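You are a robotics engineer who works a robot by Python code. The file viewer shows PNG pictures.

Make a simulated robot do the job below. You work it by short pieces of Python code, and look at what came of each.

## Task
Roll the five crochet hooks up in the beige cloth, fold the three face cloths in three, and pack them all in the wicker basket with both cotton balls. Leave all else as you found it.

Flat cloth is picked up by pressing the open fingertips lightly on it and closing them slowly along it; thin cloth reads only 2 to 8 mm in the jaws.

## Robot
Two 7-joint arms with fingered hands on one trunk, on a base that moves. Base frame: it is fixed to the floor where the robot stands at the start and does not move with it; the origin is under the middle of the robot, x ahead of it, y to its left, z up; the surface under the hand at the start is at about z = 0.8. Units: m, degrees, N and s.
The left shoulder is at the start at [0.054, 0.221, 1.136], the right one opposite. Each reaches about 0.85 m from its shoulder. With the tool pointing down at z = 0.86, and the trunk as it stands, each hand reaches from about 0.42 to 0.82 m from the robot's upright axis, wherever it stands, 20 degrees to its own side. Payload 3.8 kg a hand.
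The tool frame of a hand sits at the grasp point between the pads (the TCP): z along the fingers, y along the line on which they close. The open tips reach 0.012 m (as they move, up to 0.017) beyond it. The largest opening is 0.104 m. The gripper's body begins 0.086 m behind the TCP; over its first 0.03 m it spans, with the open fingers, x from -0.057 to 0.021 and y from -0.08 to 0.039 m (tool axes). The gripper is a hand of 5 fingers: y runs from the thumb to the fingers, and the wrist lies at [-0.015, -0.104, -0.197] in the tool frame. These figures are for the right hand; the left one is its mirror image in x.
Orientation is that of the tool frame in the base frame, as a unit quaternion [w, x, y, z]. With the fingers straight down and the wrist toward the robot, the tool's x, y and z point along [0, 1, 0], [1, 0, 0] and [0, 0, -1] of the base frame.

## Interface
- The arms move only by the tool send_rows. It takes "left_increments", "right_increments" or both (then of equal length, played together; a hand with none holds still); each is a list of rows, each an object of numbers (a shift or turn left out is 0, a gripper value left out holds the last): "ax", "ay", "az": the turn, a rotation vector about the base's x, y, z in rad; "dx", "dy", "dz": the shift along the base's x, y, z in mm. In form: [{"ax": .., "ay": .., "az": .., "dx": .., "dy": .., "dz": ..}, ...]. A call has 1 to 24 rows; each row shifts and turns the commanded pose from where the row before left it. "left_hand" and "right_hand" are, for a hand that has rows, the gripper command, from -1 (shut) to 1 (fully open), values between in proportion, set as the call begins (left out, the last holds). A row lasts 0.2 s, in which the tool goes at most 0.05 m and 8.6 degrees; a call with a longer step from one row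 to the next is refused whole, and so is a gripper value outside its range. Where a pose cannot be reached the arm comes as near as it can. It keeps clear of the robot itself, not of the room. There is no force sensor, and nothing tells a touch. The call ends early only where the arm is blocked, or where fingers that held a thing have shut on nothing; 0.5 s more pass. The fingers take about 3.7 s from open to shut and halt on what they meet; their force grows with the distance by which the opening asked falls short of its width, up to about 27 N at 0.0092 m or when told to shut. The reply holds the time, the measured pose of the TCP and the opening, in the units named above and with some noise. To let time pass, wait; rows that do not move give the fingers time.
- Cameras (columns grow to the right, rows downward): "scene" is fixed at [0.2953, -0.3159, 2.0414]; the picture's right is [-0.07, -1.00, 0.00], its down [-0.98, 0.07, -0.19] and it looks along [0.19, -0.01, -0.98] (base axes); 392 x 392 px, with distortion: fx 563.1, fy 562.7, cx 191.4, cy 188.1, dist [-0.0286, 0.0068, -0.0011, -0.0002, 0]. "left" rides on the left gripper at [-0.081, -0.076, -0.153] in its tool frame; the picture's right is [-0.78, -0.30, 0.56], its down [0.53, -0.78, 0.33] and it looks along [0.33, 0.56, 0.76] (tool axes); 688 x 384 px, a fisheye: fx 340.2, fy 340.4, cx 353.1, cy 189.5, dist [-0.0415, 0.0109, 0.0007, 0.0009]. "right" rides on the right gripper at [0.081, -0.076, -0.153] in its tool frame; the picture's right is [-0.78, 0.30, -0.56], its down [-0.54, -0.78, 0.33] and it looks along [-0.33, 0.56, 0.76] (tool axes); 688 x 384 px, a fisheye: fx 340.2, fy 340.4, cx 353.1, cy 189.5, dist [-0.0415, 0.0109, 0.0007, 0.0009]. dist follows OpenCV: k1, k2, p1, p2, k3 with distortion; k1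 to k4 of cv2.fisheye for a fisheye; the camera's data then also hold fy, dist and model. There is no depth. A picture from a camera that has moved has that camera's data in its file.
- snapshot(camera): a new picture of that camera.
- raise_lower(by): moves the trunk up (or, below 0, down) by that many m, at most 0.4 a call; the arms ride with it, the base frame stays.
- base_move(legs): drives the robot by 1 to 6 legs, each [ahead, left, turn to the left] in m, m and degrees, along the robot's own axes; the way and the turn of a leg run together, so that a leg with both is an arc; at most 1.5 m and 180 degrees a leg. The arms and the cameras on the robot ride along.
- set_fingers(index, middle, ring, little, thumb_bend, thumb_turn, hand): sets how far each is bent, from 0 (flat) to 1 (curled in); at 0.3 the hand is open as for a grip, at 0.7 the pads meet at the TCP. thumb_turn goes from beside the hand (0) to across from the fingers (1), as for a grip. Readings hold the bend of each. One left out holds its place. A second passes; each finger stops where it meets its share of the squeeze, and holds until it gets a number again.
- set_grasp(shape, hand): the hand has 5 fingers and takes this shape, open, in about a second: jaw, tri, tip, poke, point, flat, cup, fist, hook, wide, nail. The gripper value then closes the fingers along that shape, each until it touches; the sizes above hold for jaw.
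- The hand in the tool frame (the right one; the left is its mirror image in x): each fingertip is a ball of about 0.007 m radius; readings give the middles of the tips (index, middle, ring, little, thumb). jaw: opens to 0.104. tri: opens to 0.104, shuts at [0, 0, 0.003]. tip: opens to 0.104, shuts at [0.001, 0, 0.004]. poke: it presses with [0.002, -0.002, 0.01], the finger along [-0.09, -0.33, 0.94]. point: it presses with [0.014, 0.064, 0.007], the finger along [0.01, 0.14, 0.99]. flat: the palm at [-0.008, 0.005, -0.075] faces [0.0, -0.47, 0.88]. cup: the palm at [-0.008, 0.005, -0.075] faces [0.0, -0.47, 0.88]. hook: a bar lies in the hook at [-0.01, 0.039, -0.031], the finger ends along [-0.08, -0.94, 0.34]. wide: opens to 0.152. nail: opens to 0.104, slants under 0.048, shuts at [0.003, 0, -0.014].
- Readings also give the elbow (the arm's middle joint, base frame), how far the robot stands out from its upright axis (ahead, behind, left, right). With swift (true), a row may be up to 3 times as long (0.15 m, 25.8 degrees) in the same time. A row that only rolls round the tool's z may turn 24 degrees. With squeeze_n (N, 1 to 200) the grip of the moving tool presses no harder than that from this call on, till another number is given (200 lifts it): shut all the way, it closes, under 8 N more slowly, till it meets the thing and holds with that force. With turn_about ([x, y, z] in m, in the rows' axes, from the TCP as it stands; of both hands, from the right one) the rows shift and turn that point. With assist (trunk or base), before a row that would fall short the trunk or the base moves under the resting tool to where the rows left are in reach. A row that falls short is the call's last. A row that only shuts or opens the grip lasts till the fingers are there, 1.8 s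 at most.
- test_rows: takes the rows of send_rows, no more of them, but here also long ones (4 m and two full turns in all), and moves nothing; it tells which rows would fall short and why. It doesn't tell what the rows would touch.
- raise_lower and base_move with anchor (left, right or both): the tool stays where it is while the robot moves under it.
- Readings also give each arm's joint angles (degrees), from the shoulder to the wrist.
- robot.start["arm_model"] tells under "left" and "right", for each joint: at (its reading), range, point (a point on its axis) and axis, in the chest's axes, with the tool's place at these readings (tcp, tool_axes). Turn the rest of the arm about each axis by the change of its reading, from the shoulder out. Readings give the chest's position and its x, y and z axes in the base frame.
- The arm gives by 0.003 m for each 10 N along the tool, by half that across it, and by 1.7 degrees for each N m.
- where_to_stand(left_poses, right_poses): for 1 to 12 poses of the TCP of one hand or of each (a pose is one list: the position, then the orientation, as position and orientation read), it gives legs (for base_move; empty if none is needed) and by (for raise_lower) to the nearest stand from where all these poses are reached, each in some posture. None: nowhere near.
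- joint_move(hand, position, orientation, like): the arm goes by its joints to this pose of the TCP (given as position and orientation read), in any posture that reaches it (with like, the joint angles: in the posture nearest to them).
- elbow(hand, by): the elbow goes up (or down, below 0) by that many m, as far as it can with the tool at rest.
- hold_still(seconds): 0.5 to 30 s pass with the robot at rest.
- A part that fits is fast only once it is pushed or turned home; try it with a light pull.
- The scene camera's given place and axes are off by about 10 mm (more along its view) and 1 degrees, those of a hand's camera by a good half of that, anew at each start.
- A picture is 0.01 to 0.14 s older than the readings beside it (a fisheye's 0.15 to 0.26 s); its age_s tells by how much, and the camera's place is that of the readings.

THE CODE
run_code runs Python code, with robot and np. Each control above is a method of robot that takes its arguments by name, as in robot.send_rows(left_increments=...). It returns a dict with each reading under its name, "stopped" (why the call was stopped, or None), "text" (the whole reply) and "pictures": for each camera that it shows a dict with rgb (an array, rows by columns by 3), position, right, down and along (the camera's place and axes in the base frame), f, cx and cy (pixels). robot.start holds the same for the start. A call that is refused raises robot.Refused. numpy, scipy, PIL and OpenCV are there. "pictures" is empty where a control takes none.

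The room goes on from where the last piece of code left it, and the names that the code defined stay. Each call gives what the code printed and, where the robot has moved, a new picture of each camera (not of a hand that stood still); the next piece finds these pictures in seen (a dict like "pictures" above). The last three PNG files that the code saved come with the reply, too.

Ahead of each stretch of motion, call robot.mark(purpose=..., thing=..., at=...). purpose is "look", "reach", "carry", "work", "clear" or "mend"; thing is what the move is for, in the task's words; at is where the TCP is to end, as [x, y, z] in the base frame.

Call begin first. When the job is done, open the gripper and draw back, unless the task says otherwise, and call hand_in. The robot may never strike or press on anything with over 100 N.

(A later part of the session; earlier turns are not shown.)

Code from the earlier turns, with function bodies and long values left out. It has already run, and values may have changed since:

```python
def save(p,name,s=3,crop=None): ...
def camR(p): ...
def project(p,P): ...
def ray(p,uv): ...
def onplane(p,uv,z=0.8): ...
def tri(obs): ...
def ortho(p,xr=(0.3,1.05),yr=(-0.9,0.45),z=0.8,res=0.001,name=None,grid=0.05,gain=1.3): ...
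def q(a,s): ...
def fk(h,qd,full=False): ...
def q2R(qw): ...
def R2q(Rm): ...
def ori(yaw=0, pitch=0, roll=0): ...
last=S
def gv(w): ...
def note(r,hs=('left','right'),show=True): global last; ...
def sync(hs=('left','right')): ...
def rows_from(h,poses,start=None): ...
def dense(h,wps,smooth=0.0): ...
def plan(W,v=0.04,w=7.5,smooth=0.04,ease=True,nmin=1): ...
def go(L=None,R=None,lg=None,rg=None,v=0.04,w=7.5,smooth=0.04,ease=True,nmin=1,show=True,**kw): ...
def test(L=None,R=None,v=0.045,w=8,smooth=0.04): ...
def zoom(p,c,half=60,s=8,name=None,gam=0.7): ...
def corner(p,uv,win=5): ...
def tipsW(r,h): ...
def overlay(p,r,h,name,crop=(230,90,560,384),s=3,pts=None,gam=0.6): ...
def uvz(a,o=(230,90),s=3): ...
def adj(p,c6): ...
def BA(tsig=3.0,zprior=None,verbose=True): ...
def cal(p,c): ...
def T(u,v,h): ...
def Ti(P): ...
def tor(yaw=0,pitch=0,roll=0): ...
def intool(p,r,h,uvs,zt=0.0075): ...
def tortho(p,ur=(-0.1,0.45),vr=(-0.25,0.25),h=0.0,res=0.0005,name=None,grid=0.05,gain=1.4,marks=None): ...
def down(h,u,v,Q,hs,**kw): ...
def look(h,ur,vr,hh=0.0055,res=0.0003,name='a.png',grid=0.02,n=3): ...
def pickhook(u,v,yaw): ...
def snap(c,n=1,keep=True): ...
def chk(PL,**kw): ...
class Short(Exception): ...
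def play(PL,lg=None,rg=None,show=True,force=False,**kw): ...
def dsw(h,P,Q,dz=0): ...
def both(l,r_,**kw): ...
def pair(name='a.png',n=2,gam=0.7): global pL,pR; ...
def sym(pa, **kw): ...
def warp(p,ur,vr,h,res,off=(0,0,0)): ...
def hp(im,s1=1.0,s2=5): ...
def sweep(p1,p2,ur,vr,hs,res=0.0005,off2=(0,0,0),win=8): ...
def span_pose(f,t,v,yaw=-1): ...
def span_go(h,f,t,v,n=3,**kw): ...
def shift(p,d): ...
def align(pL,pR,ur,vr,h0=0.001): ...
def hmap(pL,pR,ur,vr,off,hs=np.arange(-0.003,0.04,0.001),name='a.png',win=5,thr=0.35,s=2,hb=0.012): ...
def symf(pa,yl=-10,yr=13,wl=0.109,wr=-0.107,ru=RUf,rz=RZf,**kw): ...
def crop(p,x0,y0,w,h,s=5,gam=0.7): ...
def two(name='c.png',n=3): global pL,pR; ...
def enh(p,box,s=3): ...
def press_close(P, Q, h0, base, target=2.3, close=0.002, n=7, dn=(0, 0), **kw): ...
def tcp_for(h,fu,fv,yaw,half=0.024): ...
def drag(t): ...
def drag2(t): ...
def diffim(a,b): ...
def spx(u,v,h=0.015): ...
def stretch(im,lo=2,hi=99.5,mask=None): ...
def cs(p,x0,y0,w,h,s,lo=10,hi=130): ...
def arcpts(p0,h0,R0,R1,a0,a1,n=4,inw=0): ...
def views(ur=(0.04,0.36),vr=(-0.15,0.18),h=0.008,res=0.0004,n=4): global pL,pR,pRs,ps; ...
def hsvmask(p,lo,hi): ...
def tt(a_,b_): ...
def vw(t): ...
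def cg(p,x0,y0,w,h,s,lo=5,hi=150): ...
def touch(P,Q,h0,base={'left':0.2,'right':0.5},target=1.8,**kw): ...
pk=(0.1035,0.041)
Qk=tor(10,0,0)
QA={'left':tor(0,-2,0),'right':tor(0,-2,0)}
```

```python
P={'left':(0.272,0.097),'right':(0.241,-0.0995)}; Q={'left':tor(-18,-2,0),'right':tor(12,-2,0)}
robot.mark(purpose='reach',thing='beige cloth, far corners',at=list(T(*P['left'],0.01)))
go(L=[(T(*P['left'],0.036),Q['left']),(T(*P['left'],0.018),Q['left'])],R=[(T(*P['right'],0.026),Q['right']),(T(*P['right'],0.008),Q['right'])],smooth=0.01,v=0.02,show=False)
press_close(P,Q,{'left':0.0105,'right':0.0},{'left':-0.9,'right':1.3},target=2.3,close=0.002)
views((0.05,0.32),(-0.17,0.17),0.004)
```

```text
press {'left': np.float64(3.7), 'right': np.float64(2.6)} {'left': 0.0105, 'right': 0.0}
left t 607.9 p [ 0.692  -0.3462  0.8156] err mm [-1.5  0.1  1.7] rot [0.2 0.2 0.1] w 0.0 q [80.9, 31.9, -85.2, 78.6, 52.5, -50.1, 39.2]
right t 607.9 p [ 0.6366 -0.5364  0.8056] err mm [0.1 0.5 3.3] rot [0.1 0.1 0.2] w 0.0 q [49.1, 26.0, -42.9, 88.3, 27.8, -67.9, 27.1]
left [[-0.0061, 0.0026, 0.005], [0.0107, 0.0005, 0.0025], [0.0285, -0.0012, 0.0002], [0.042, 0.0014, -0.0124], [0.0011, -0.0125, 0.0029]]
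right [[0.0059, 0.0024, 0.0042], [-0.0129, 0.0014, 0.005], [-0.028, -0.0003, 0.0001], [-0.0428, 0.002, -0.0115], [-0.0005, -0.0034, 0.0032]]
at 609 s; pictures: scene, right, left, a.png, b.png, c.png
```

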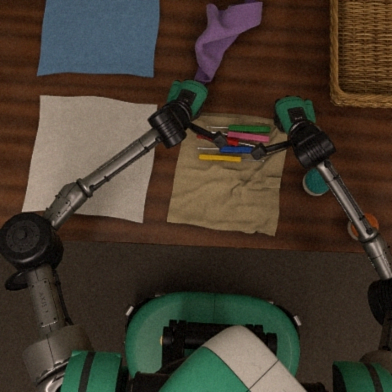

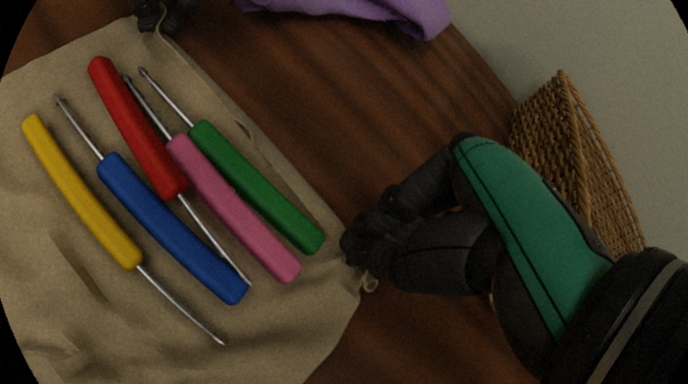

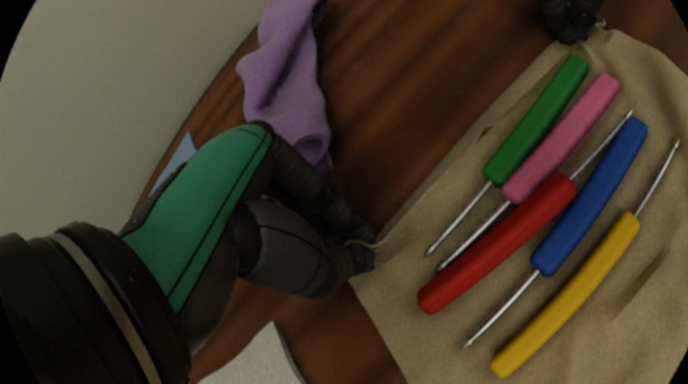

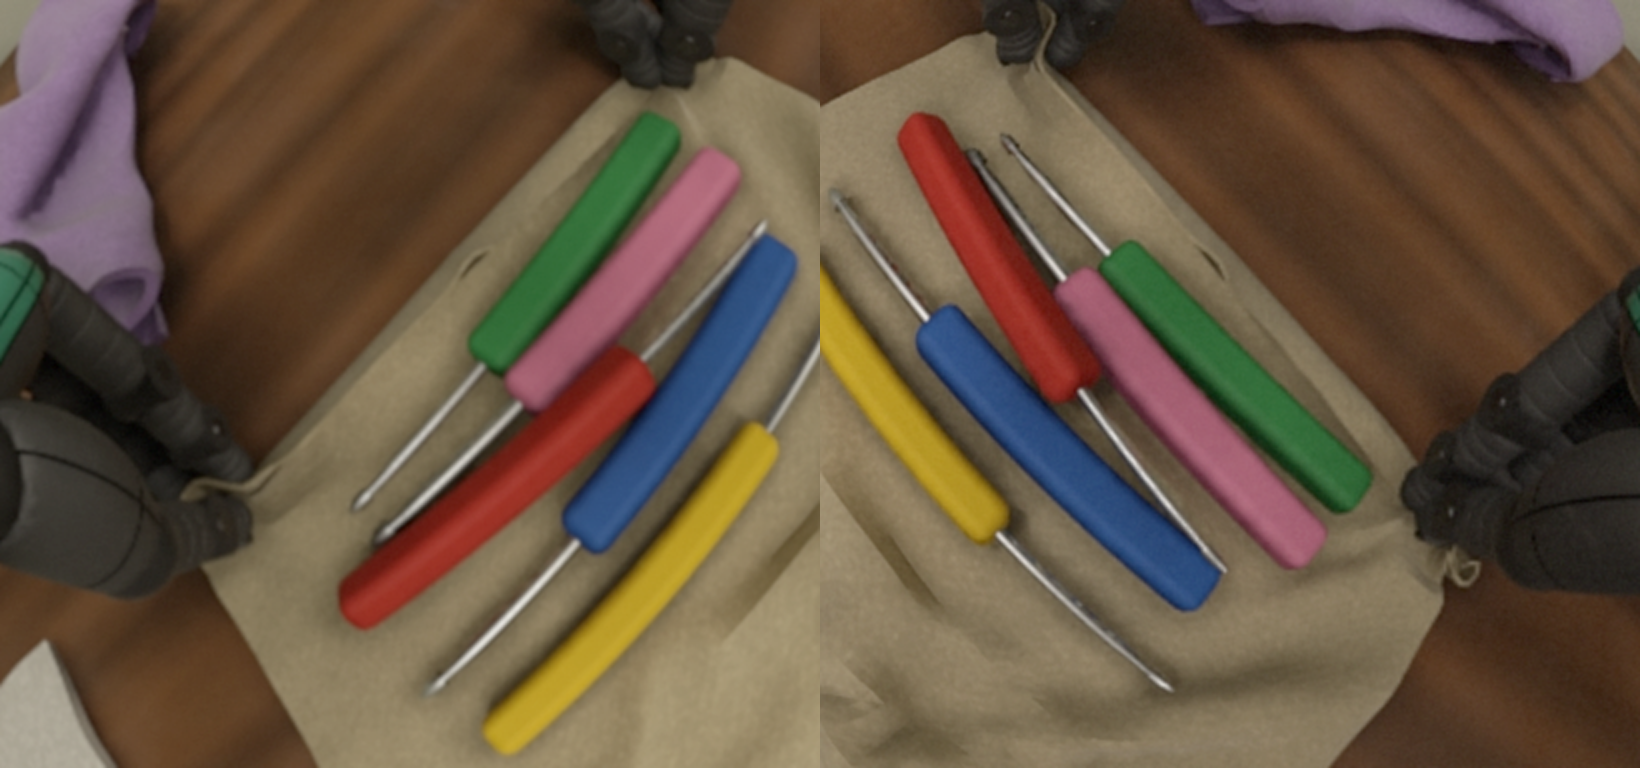

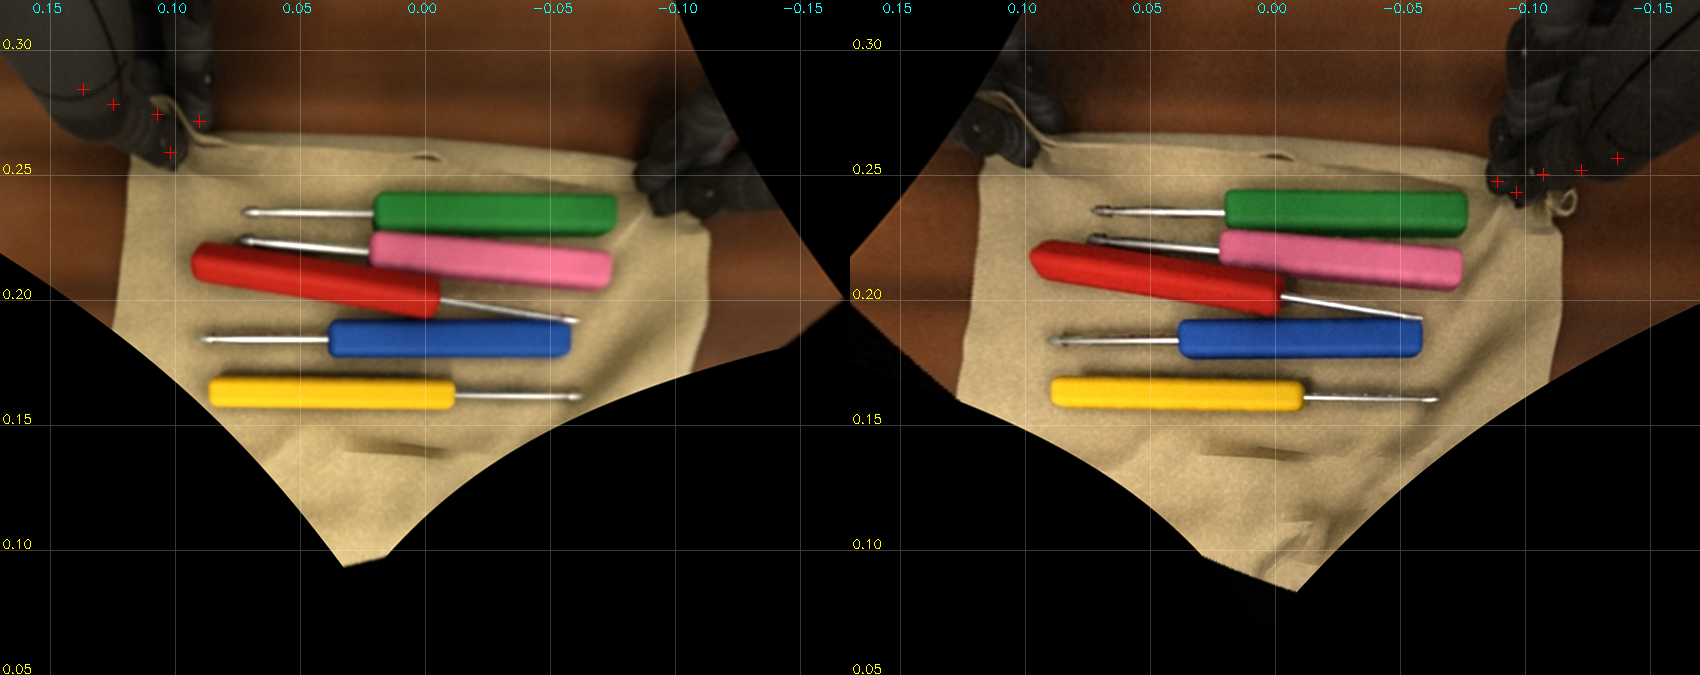

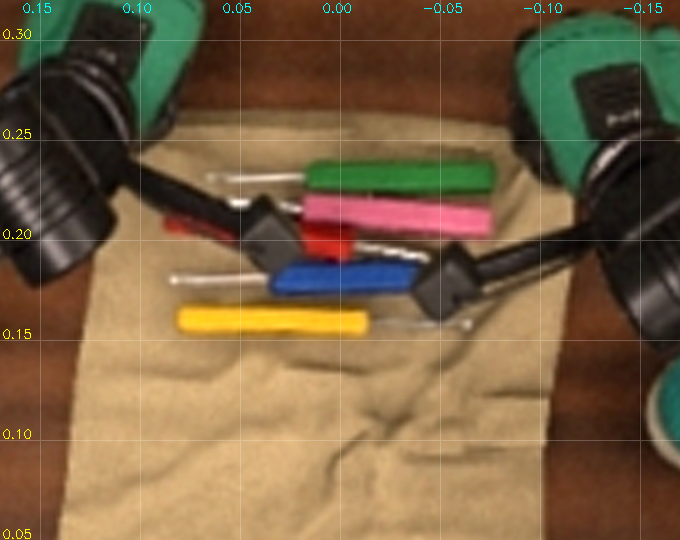

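```python
robot.mark(purpose='work',thing='beige cloth: roll the far edge over the hooks',at=list(T(0.26,0.097,0.035)))
go(L=[(T(0.266,0.099,0.032),Q['left'])],R=[(T(0.238,-0.1005,0.023),Q['right'])],v=0.008)
print(last['left_fingertips'],last['right_fingertips'])
views((0.05,0.32),(-0.17,0.17),0.008)
```

```text
left t 610.3 p [ 0.6872 -0.3429  0.8337] err mm [-0.7  0.6 -0.3] rot [0.4 0.2 0.2] w 0.0 q [82.0, 33.8, -84.2, 82.0, 52.9, -52.5, 39.6]
right t 610.3 p [ 0.6339 -0.5381  0.8267] err mm [ 0.5 -0.6  1.7] rot [ 0. -0. -0.] w 0.0 q [50.0, 26.8, -42.0, 91.0, 28.8, -71.0, 27.2]
[[-0.0061, 0.0023, 0.0038], [0.01, 0.001, 0.0041], [0.0285, -0.0012, 0.0002], [0.042, 0.0014, -0.0124], [0.0006, -0.0099, 0.0028]] [[0.007, 0.0056, 0.004], [-0.0096, 0.0027, 0.0052], [-0.028, -0.0003, 0.0001], [-0.0428, 0.002, -0.0115], [0.0002, -0.0002, 0.0029]]
at 612 s; pictures: scene, right, left, a.png, b.png, c.png
```

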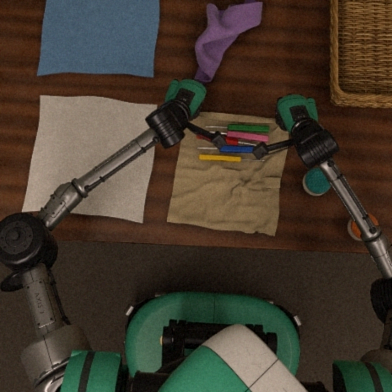

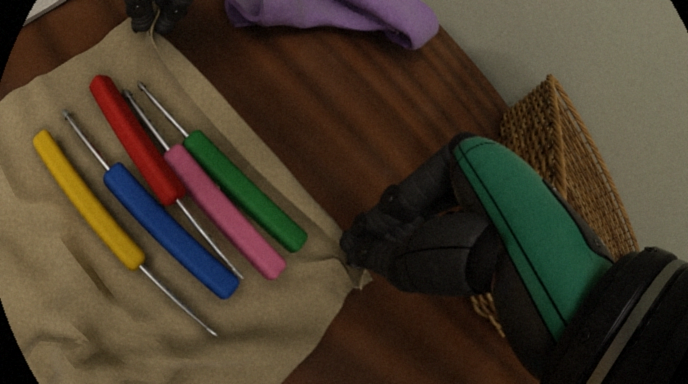

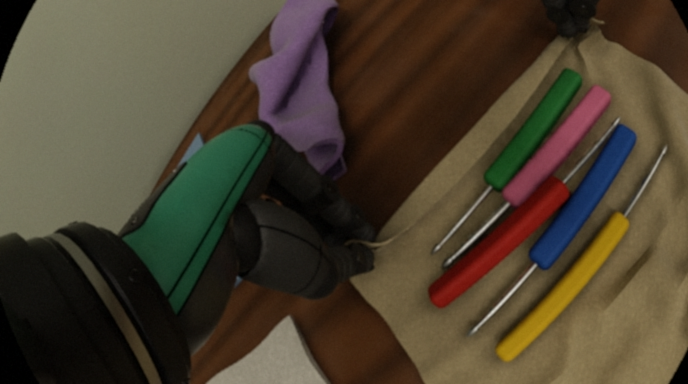

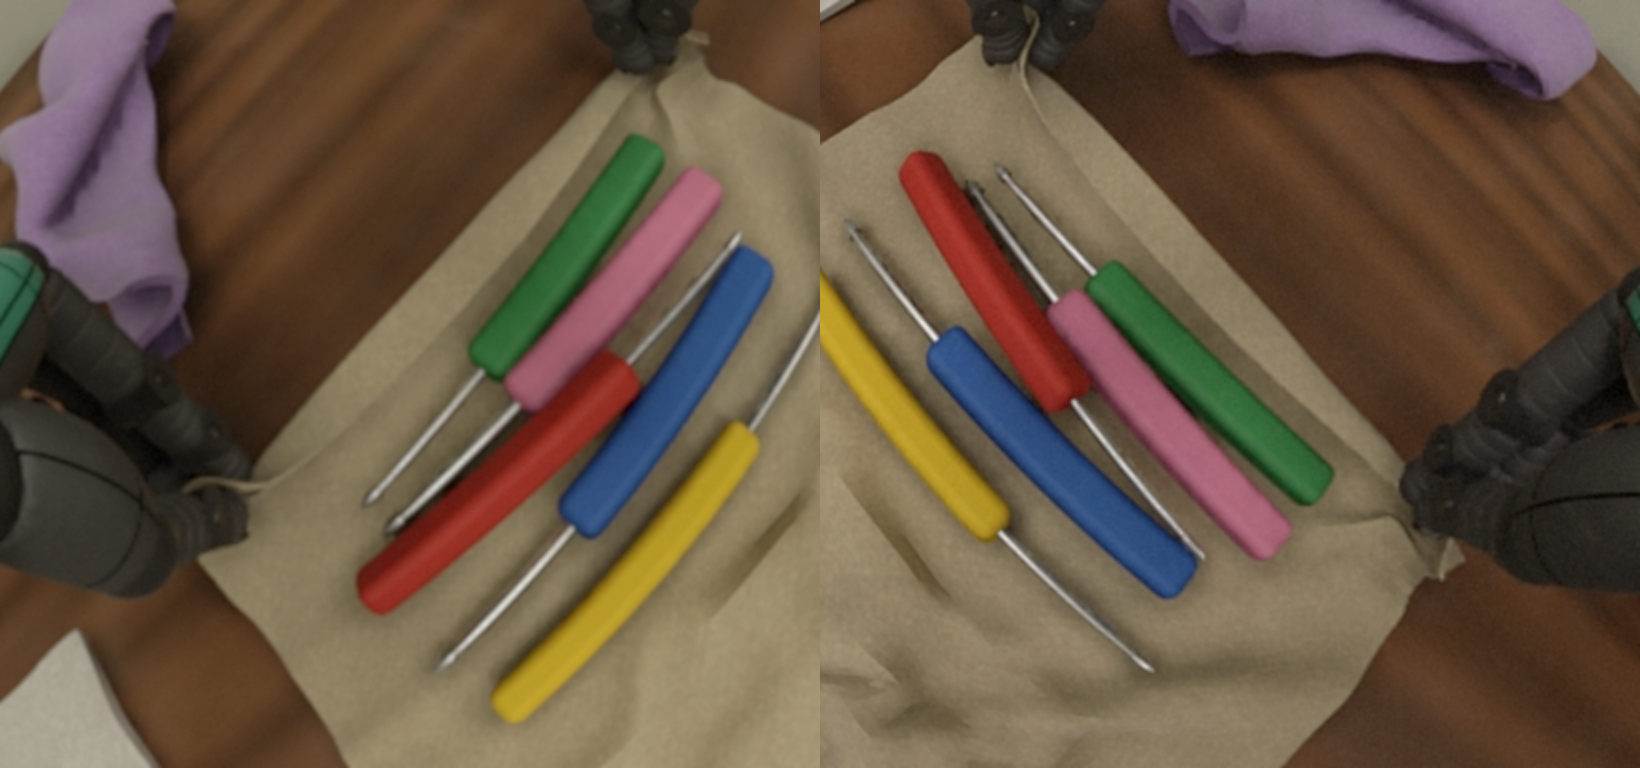

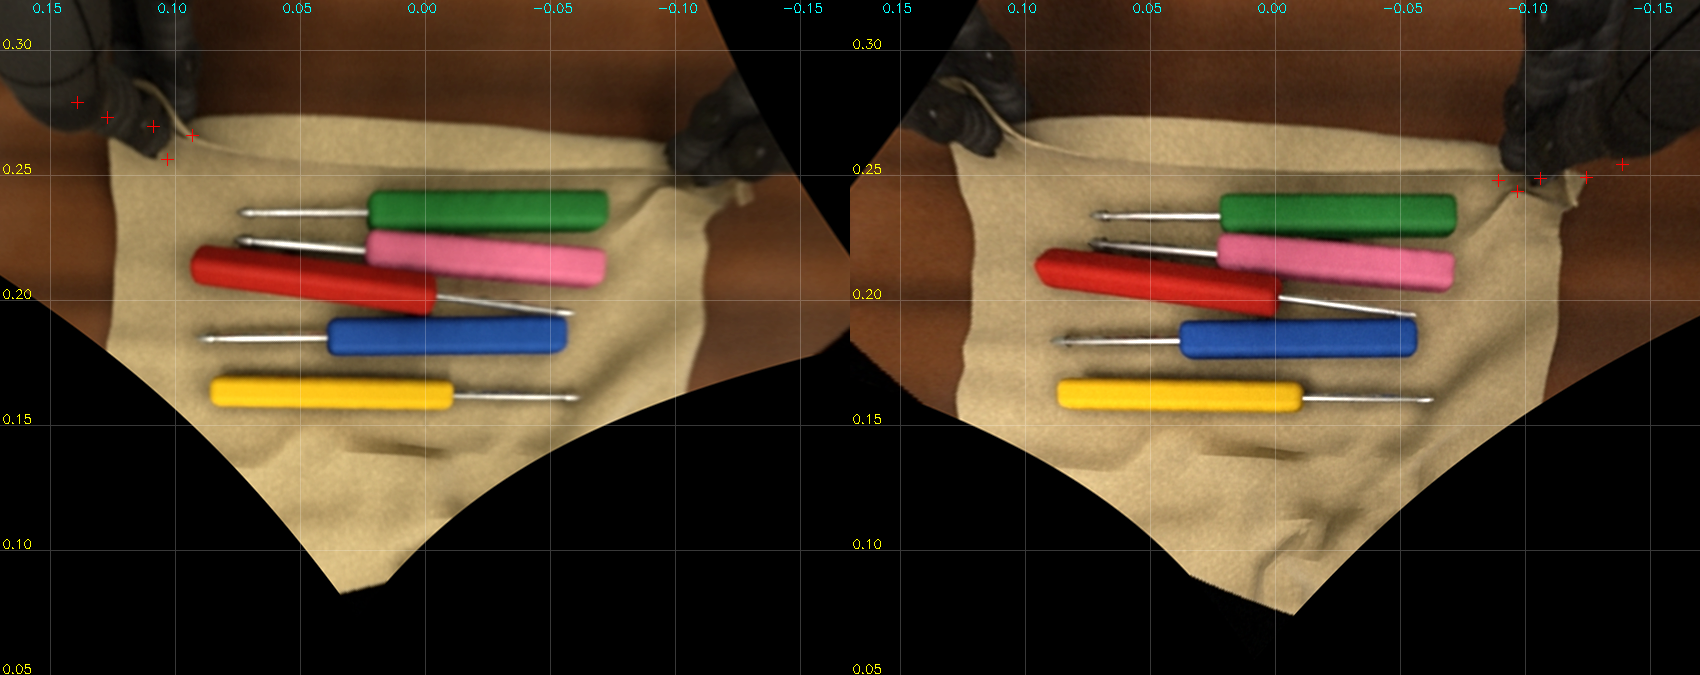

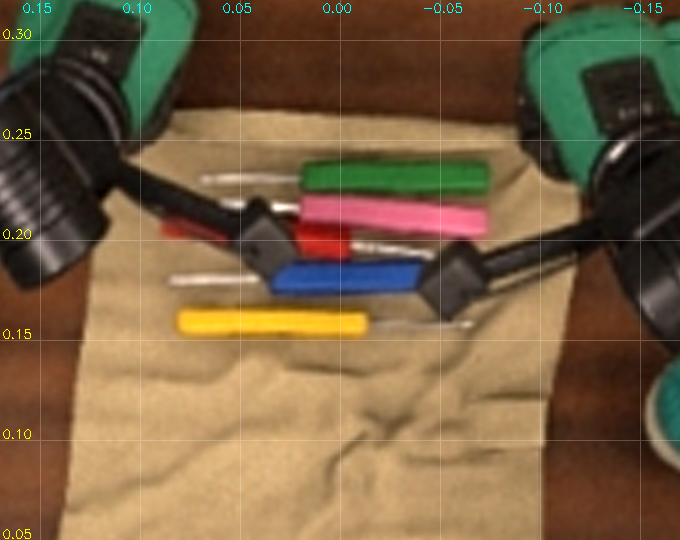

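```python
def flapP(u,h,dv=0.0):
    # u: middle of the held edge (left frame), h: height of the pinch over the table
    sv=(0.255-u)*0.07+dv
    return (T(u+0.010,0.099+sv,h+0.009),Q['left']),(T(u-0.015,-0.1005+sv,h+0.000),Q['right'])
W=[flapP(0.235,0.04),flapP(0.188,0.074)]
go(L=[w[0] for w in W],R=[w[1] for w in W],v=0.009)
print(last['left_fingertips'][4],last['right_fingertips'][4])
views((0.05,0.32),(-0.17,0.17),0.012)
```

```text
left t 618.0 p [ 0.6199 -0.3284  0.8842] err mm [-1.2  1.4 -0.8] rot [0.4 0.2 0.2] w 0.0 q [84.7, 44.5, -82.9, 103.6, 51.8, -61.5, 48.0]
right t 618.0 p [ 0.5699 -0.5244  0.8769] err mm [ 0.3 -0.3  0.9] rot [ 0.1  0.1 -0. ] w 0.0 q [46.4, 32.3, -39.3, 110.0, 29.7, -82.7, 33.5]
[0.0006, -0.0099, 0.0028] [0.0002, -0.0002, 0.0029]
at 620 s; pictures: scene, right, left, a.png, b.png, c.png
```

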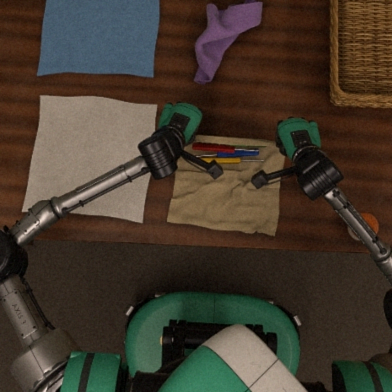

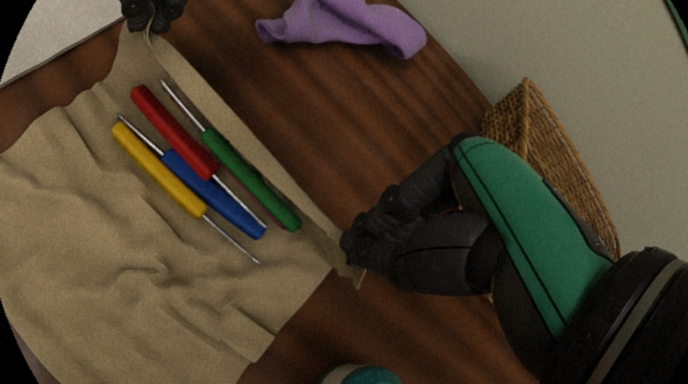

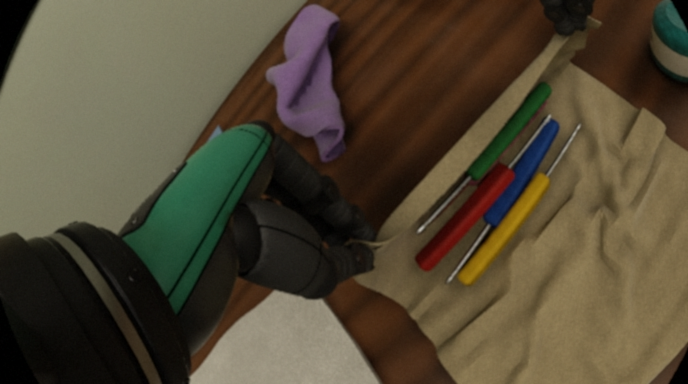

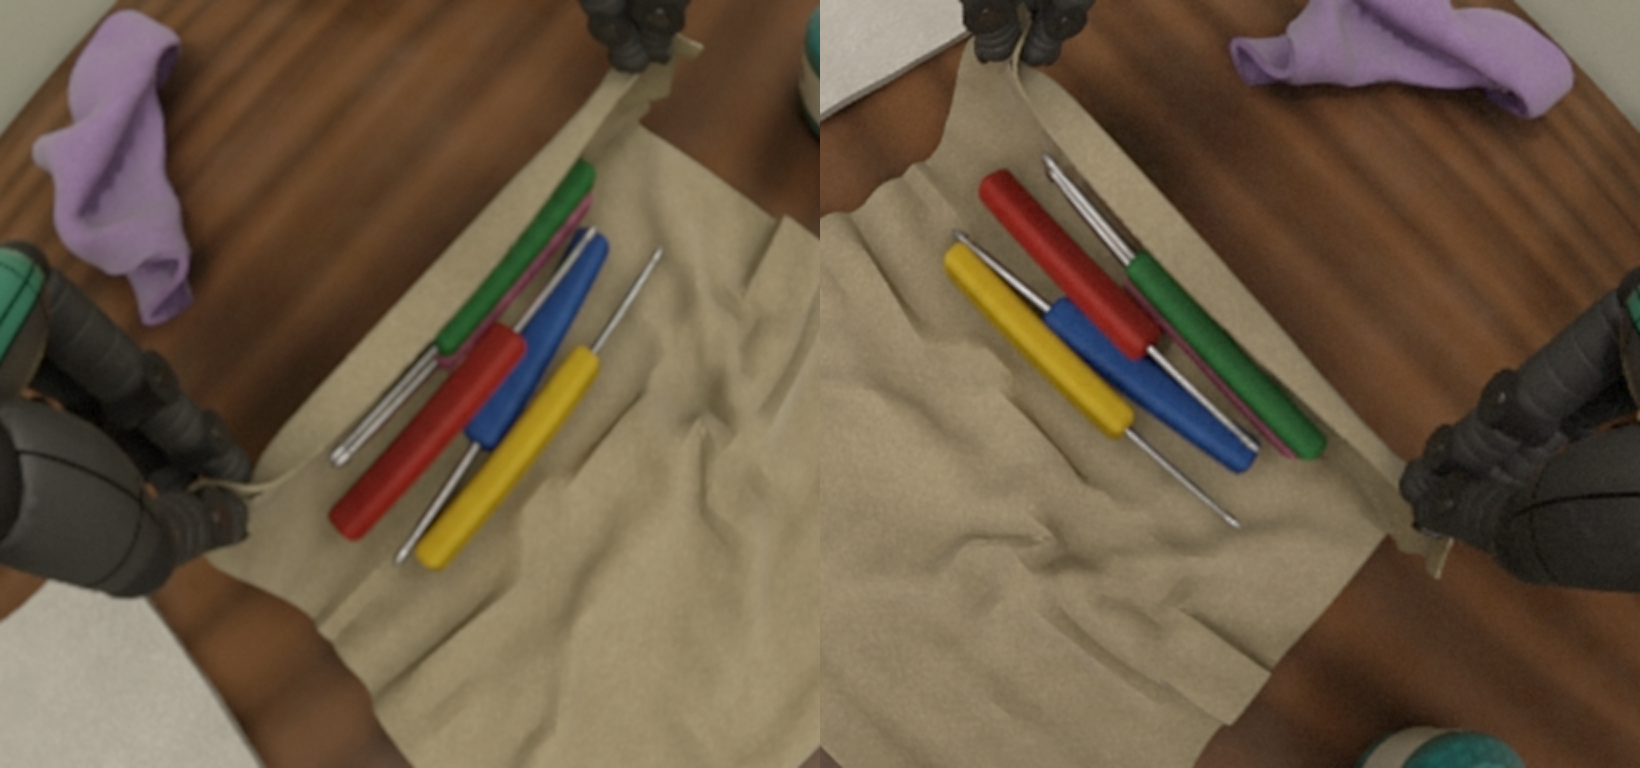

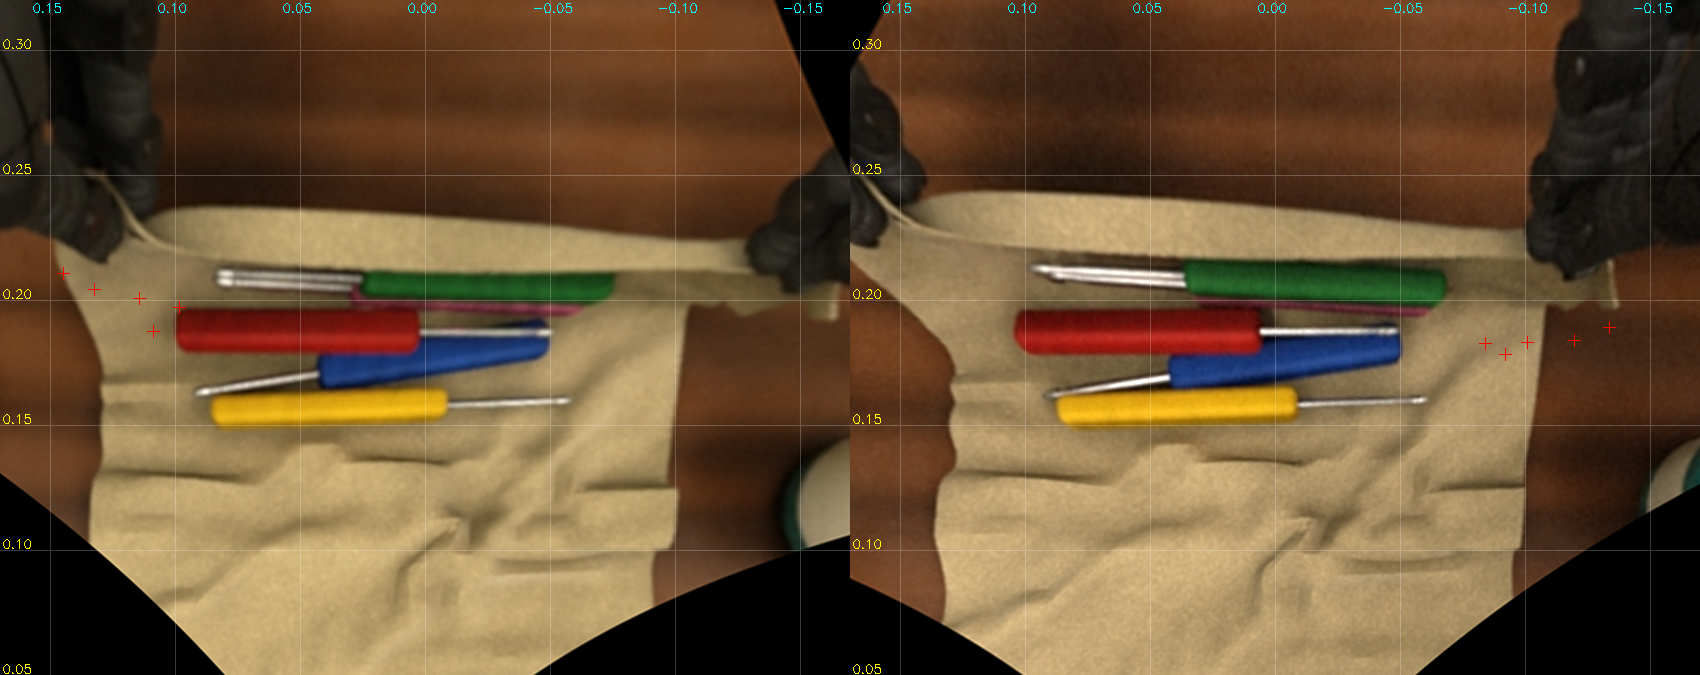

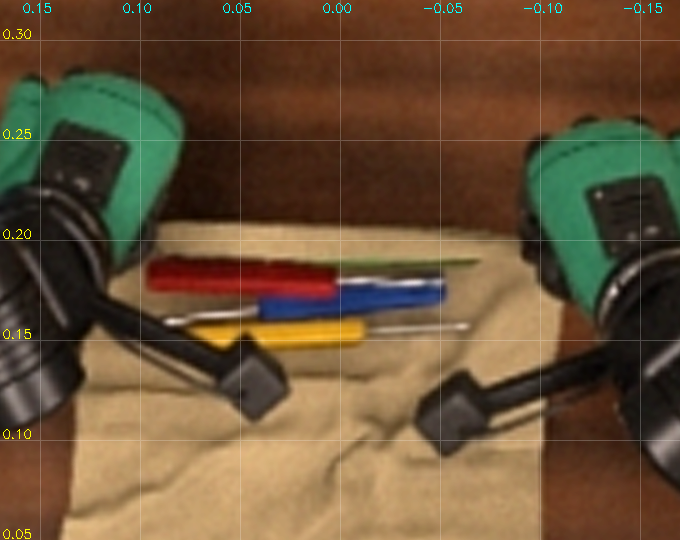

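```python
def t2(a,b):  # coordinates in the pair picture
    return tt((250+a[0]/2,a[1]/2),(50+(b[0]-820)/2,b[1]/2))
for n,a,b in [('green butt',(585,168),(1315,449)),('green shoulder',(442,347),(1136,259)),('red butt',(343,528),(992,180)),('red tip',(594,229),(1258,448)),('blue butt',(596,238),(1247,461)),('blue tip',(399,561),(955,231)),('yel butt',(428,558),(955,253)),('yel tip',(660,251),(1238,525)),('pink shoulder',(445,362),(1130,285)),('hem mid',(395,315),(1110,150))]:
    print(n,t2(a,b))
```

```text
green butt (array([ 0.1969, -0.0636,  0.0269]), np.float64(0.6))
green shoulder (array([0.1928, 0.0274, 0.0393]), np.float64(1.0))
red butt (array([0.1837, 0.0963, 0.0199]), np.float64(0.2))
red tip (array([ 0.1858, -0.0484,  0.0157]), np.float64(0.8))
blue butt (array([ 0.1855, -0.0495,  0.0057]), np.float64(0.8))
blue tip (array([0.1616, 0.0907, 0.0135]), np.float64(0.0))
yel butt (array([0.1549, 0.0825, 0.0147]), np.float64(0.6))
yel tip (array([ 0.1633, -0.0617,  0.0025]), np.float64(0.8))
pink shoulder (array([0.1997, 0.0279, 0.014 ]), np.float64(0.3))
hem mid (array([0.1724, 0.0372, 0.1032]), np.float64(0.3))
at 620 s; pictures: none, as the robot has not moved
```

```python
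W=[flapP(0.168,0.068,-0.002),flapP(0.150,0.056,-0.003)]
go(L=[w[0] for w in W],R=[w[1] for w in W],v=0.007)
print(last['left_fingertips'][4],last['right_fingertips'][4])
views((0.03,0.30),(-0.17,0.17),0.02)
```

```text
left t 625.4 p [ 0.5822 -0.3238  0.8657] err mm [-1.2  1.2 -1.3] rot [0.4 0.2 0.2] w 0.0 q [81.6, 48.2, -83.7, 111.8, 46.7, -62.7, 53.4]
right t 625.4 p [ 0.5321 -0.5198  0.859 ] err mm [ 0.2 -0.4  1. ] rot [ 0.2  0.1 -0. ] w 0.0 q [40.2, 35.9, -39.4, 117.9, 27.5, -82.6, 36.9]
[0.0006, -0.0099, 0.0028] [0.0002, -0.0002, 0.0029]
at 627 s; pictures: scene, right, left, a.png, b.png, c.png
```

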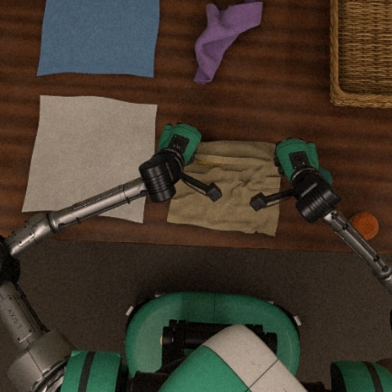

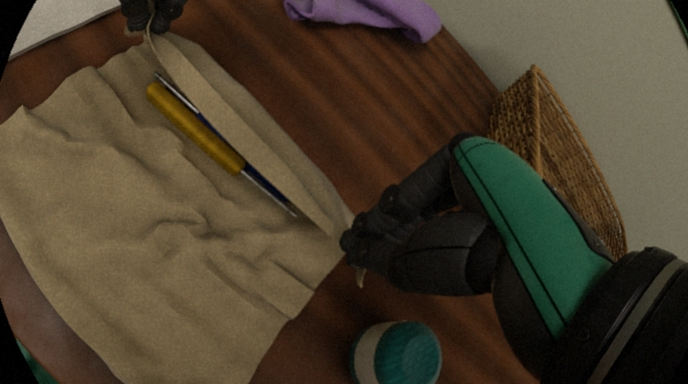

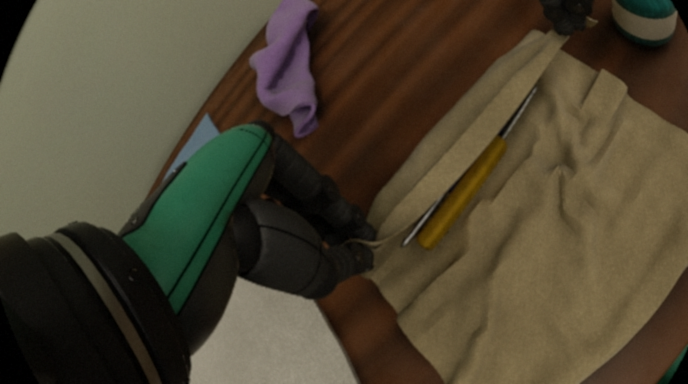

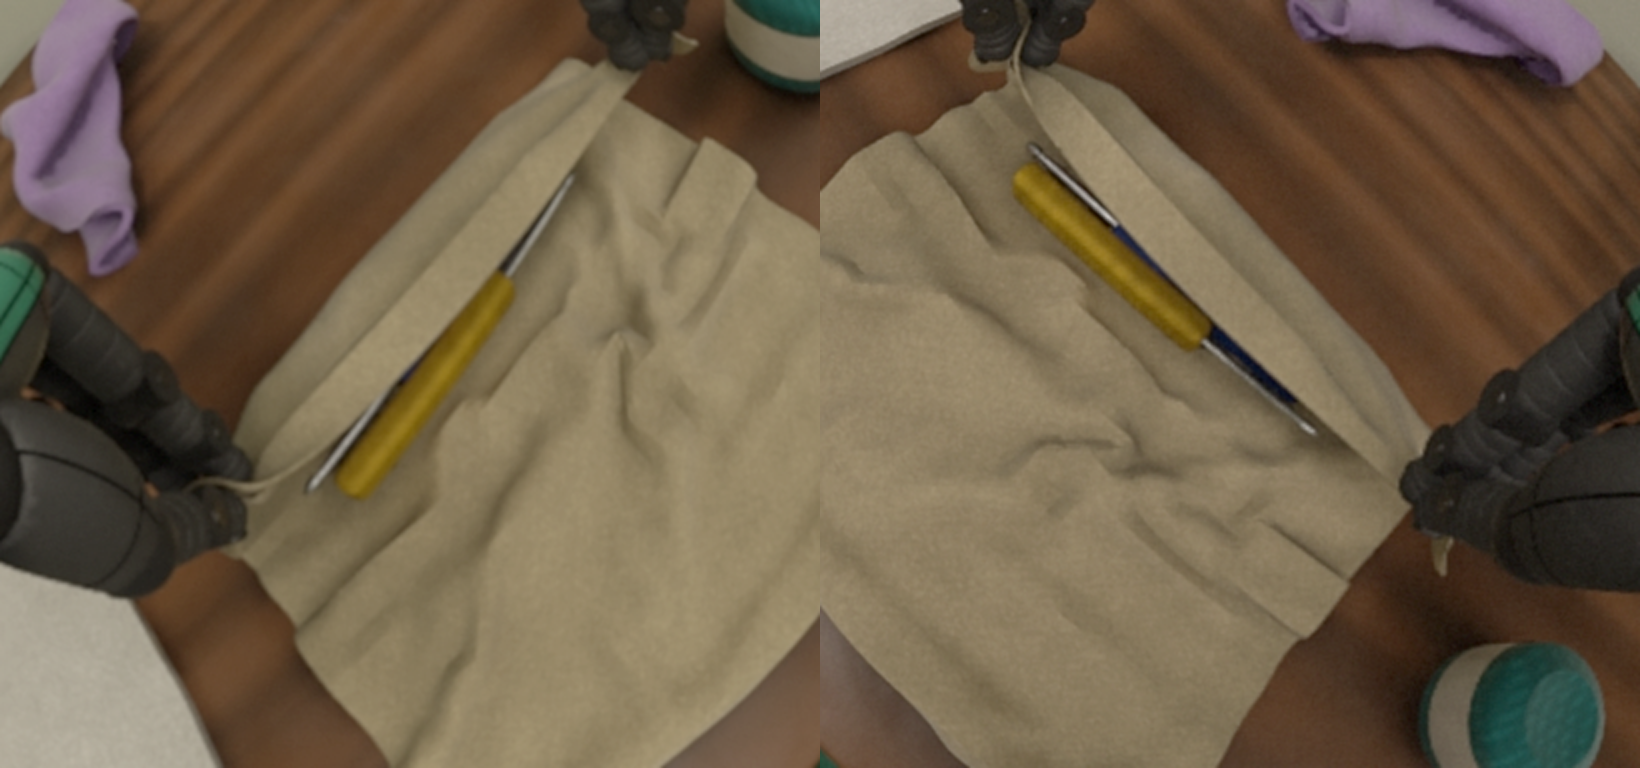

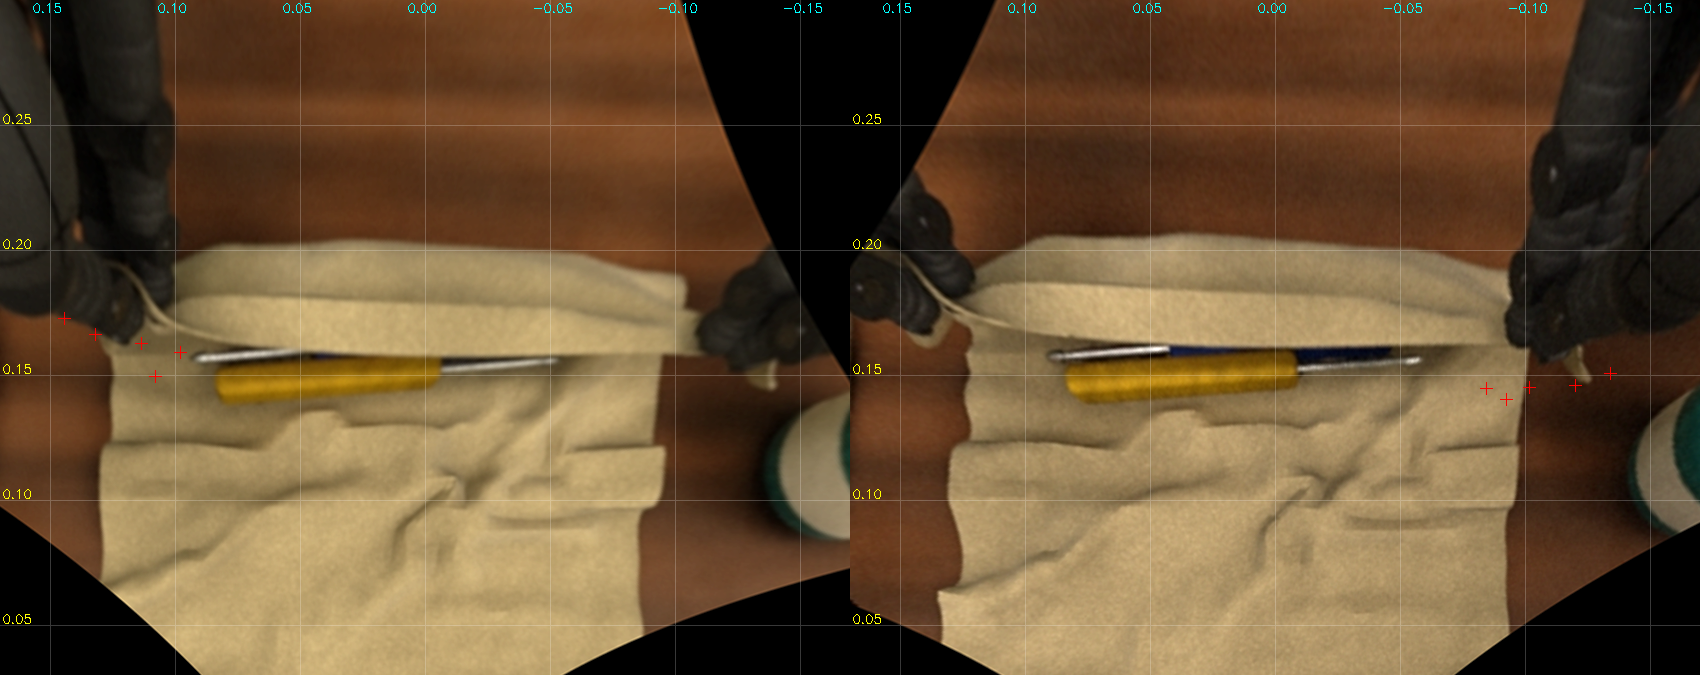

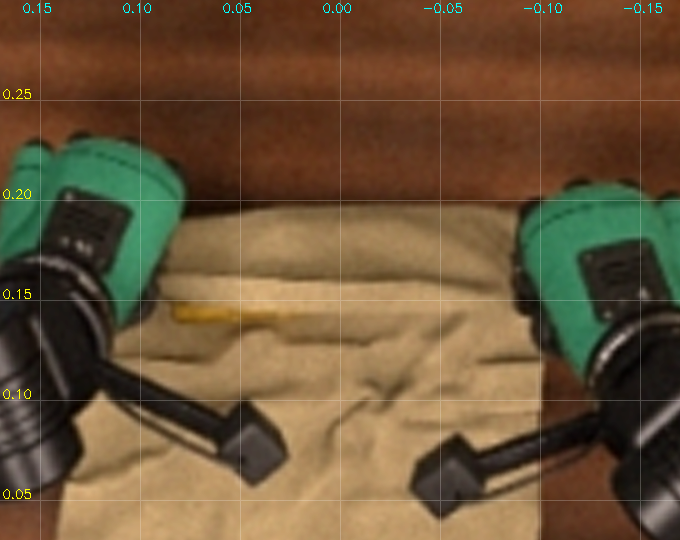

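```python
W=[flapP(0.134,0.042,-0.004),flapP(0.126,0.018,-0.004)]
go(L=[w[0] for w in W],R=[w[1] for w in W],v=0.009,smooth=0.015)
print(last['left_fingertips'][4],last['right_fingertips'][4])
views((-0.04,0.26),(-0.17,0.17),0.015)
```

```text
left t 632.3 p [ 0.5587 -0.3203  0.8287] err mm [-1.   0.8 -0.3] rot [0.5 0.1 0.1] w 0.0 q [78.1, 49.8, -87.0, 115.0, 40.1, -60.5, 58.2]
right t 632.3 p [ 0.5086 -0.5156  0.8209] err mm [ 0.4 -0.1  0.9] rot [0.3 0.1 0.2] w 0.0 q [34.5, 38.8, -41.9, 120.4, 23.5, -77.9, 40.1]
[0.0006, -0.0099, 0.0028] [0.0002, -0.0002, 0.0029]
at 634 s; pictures: scene, right, left, a.png, b.png, c.png
```

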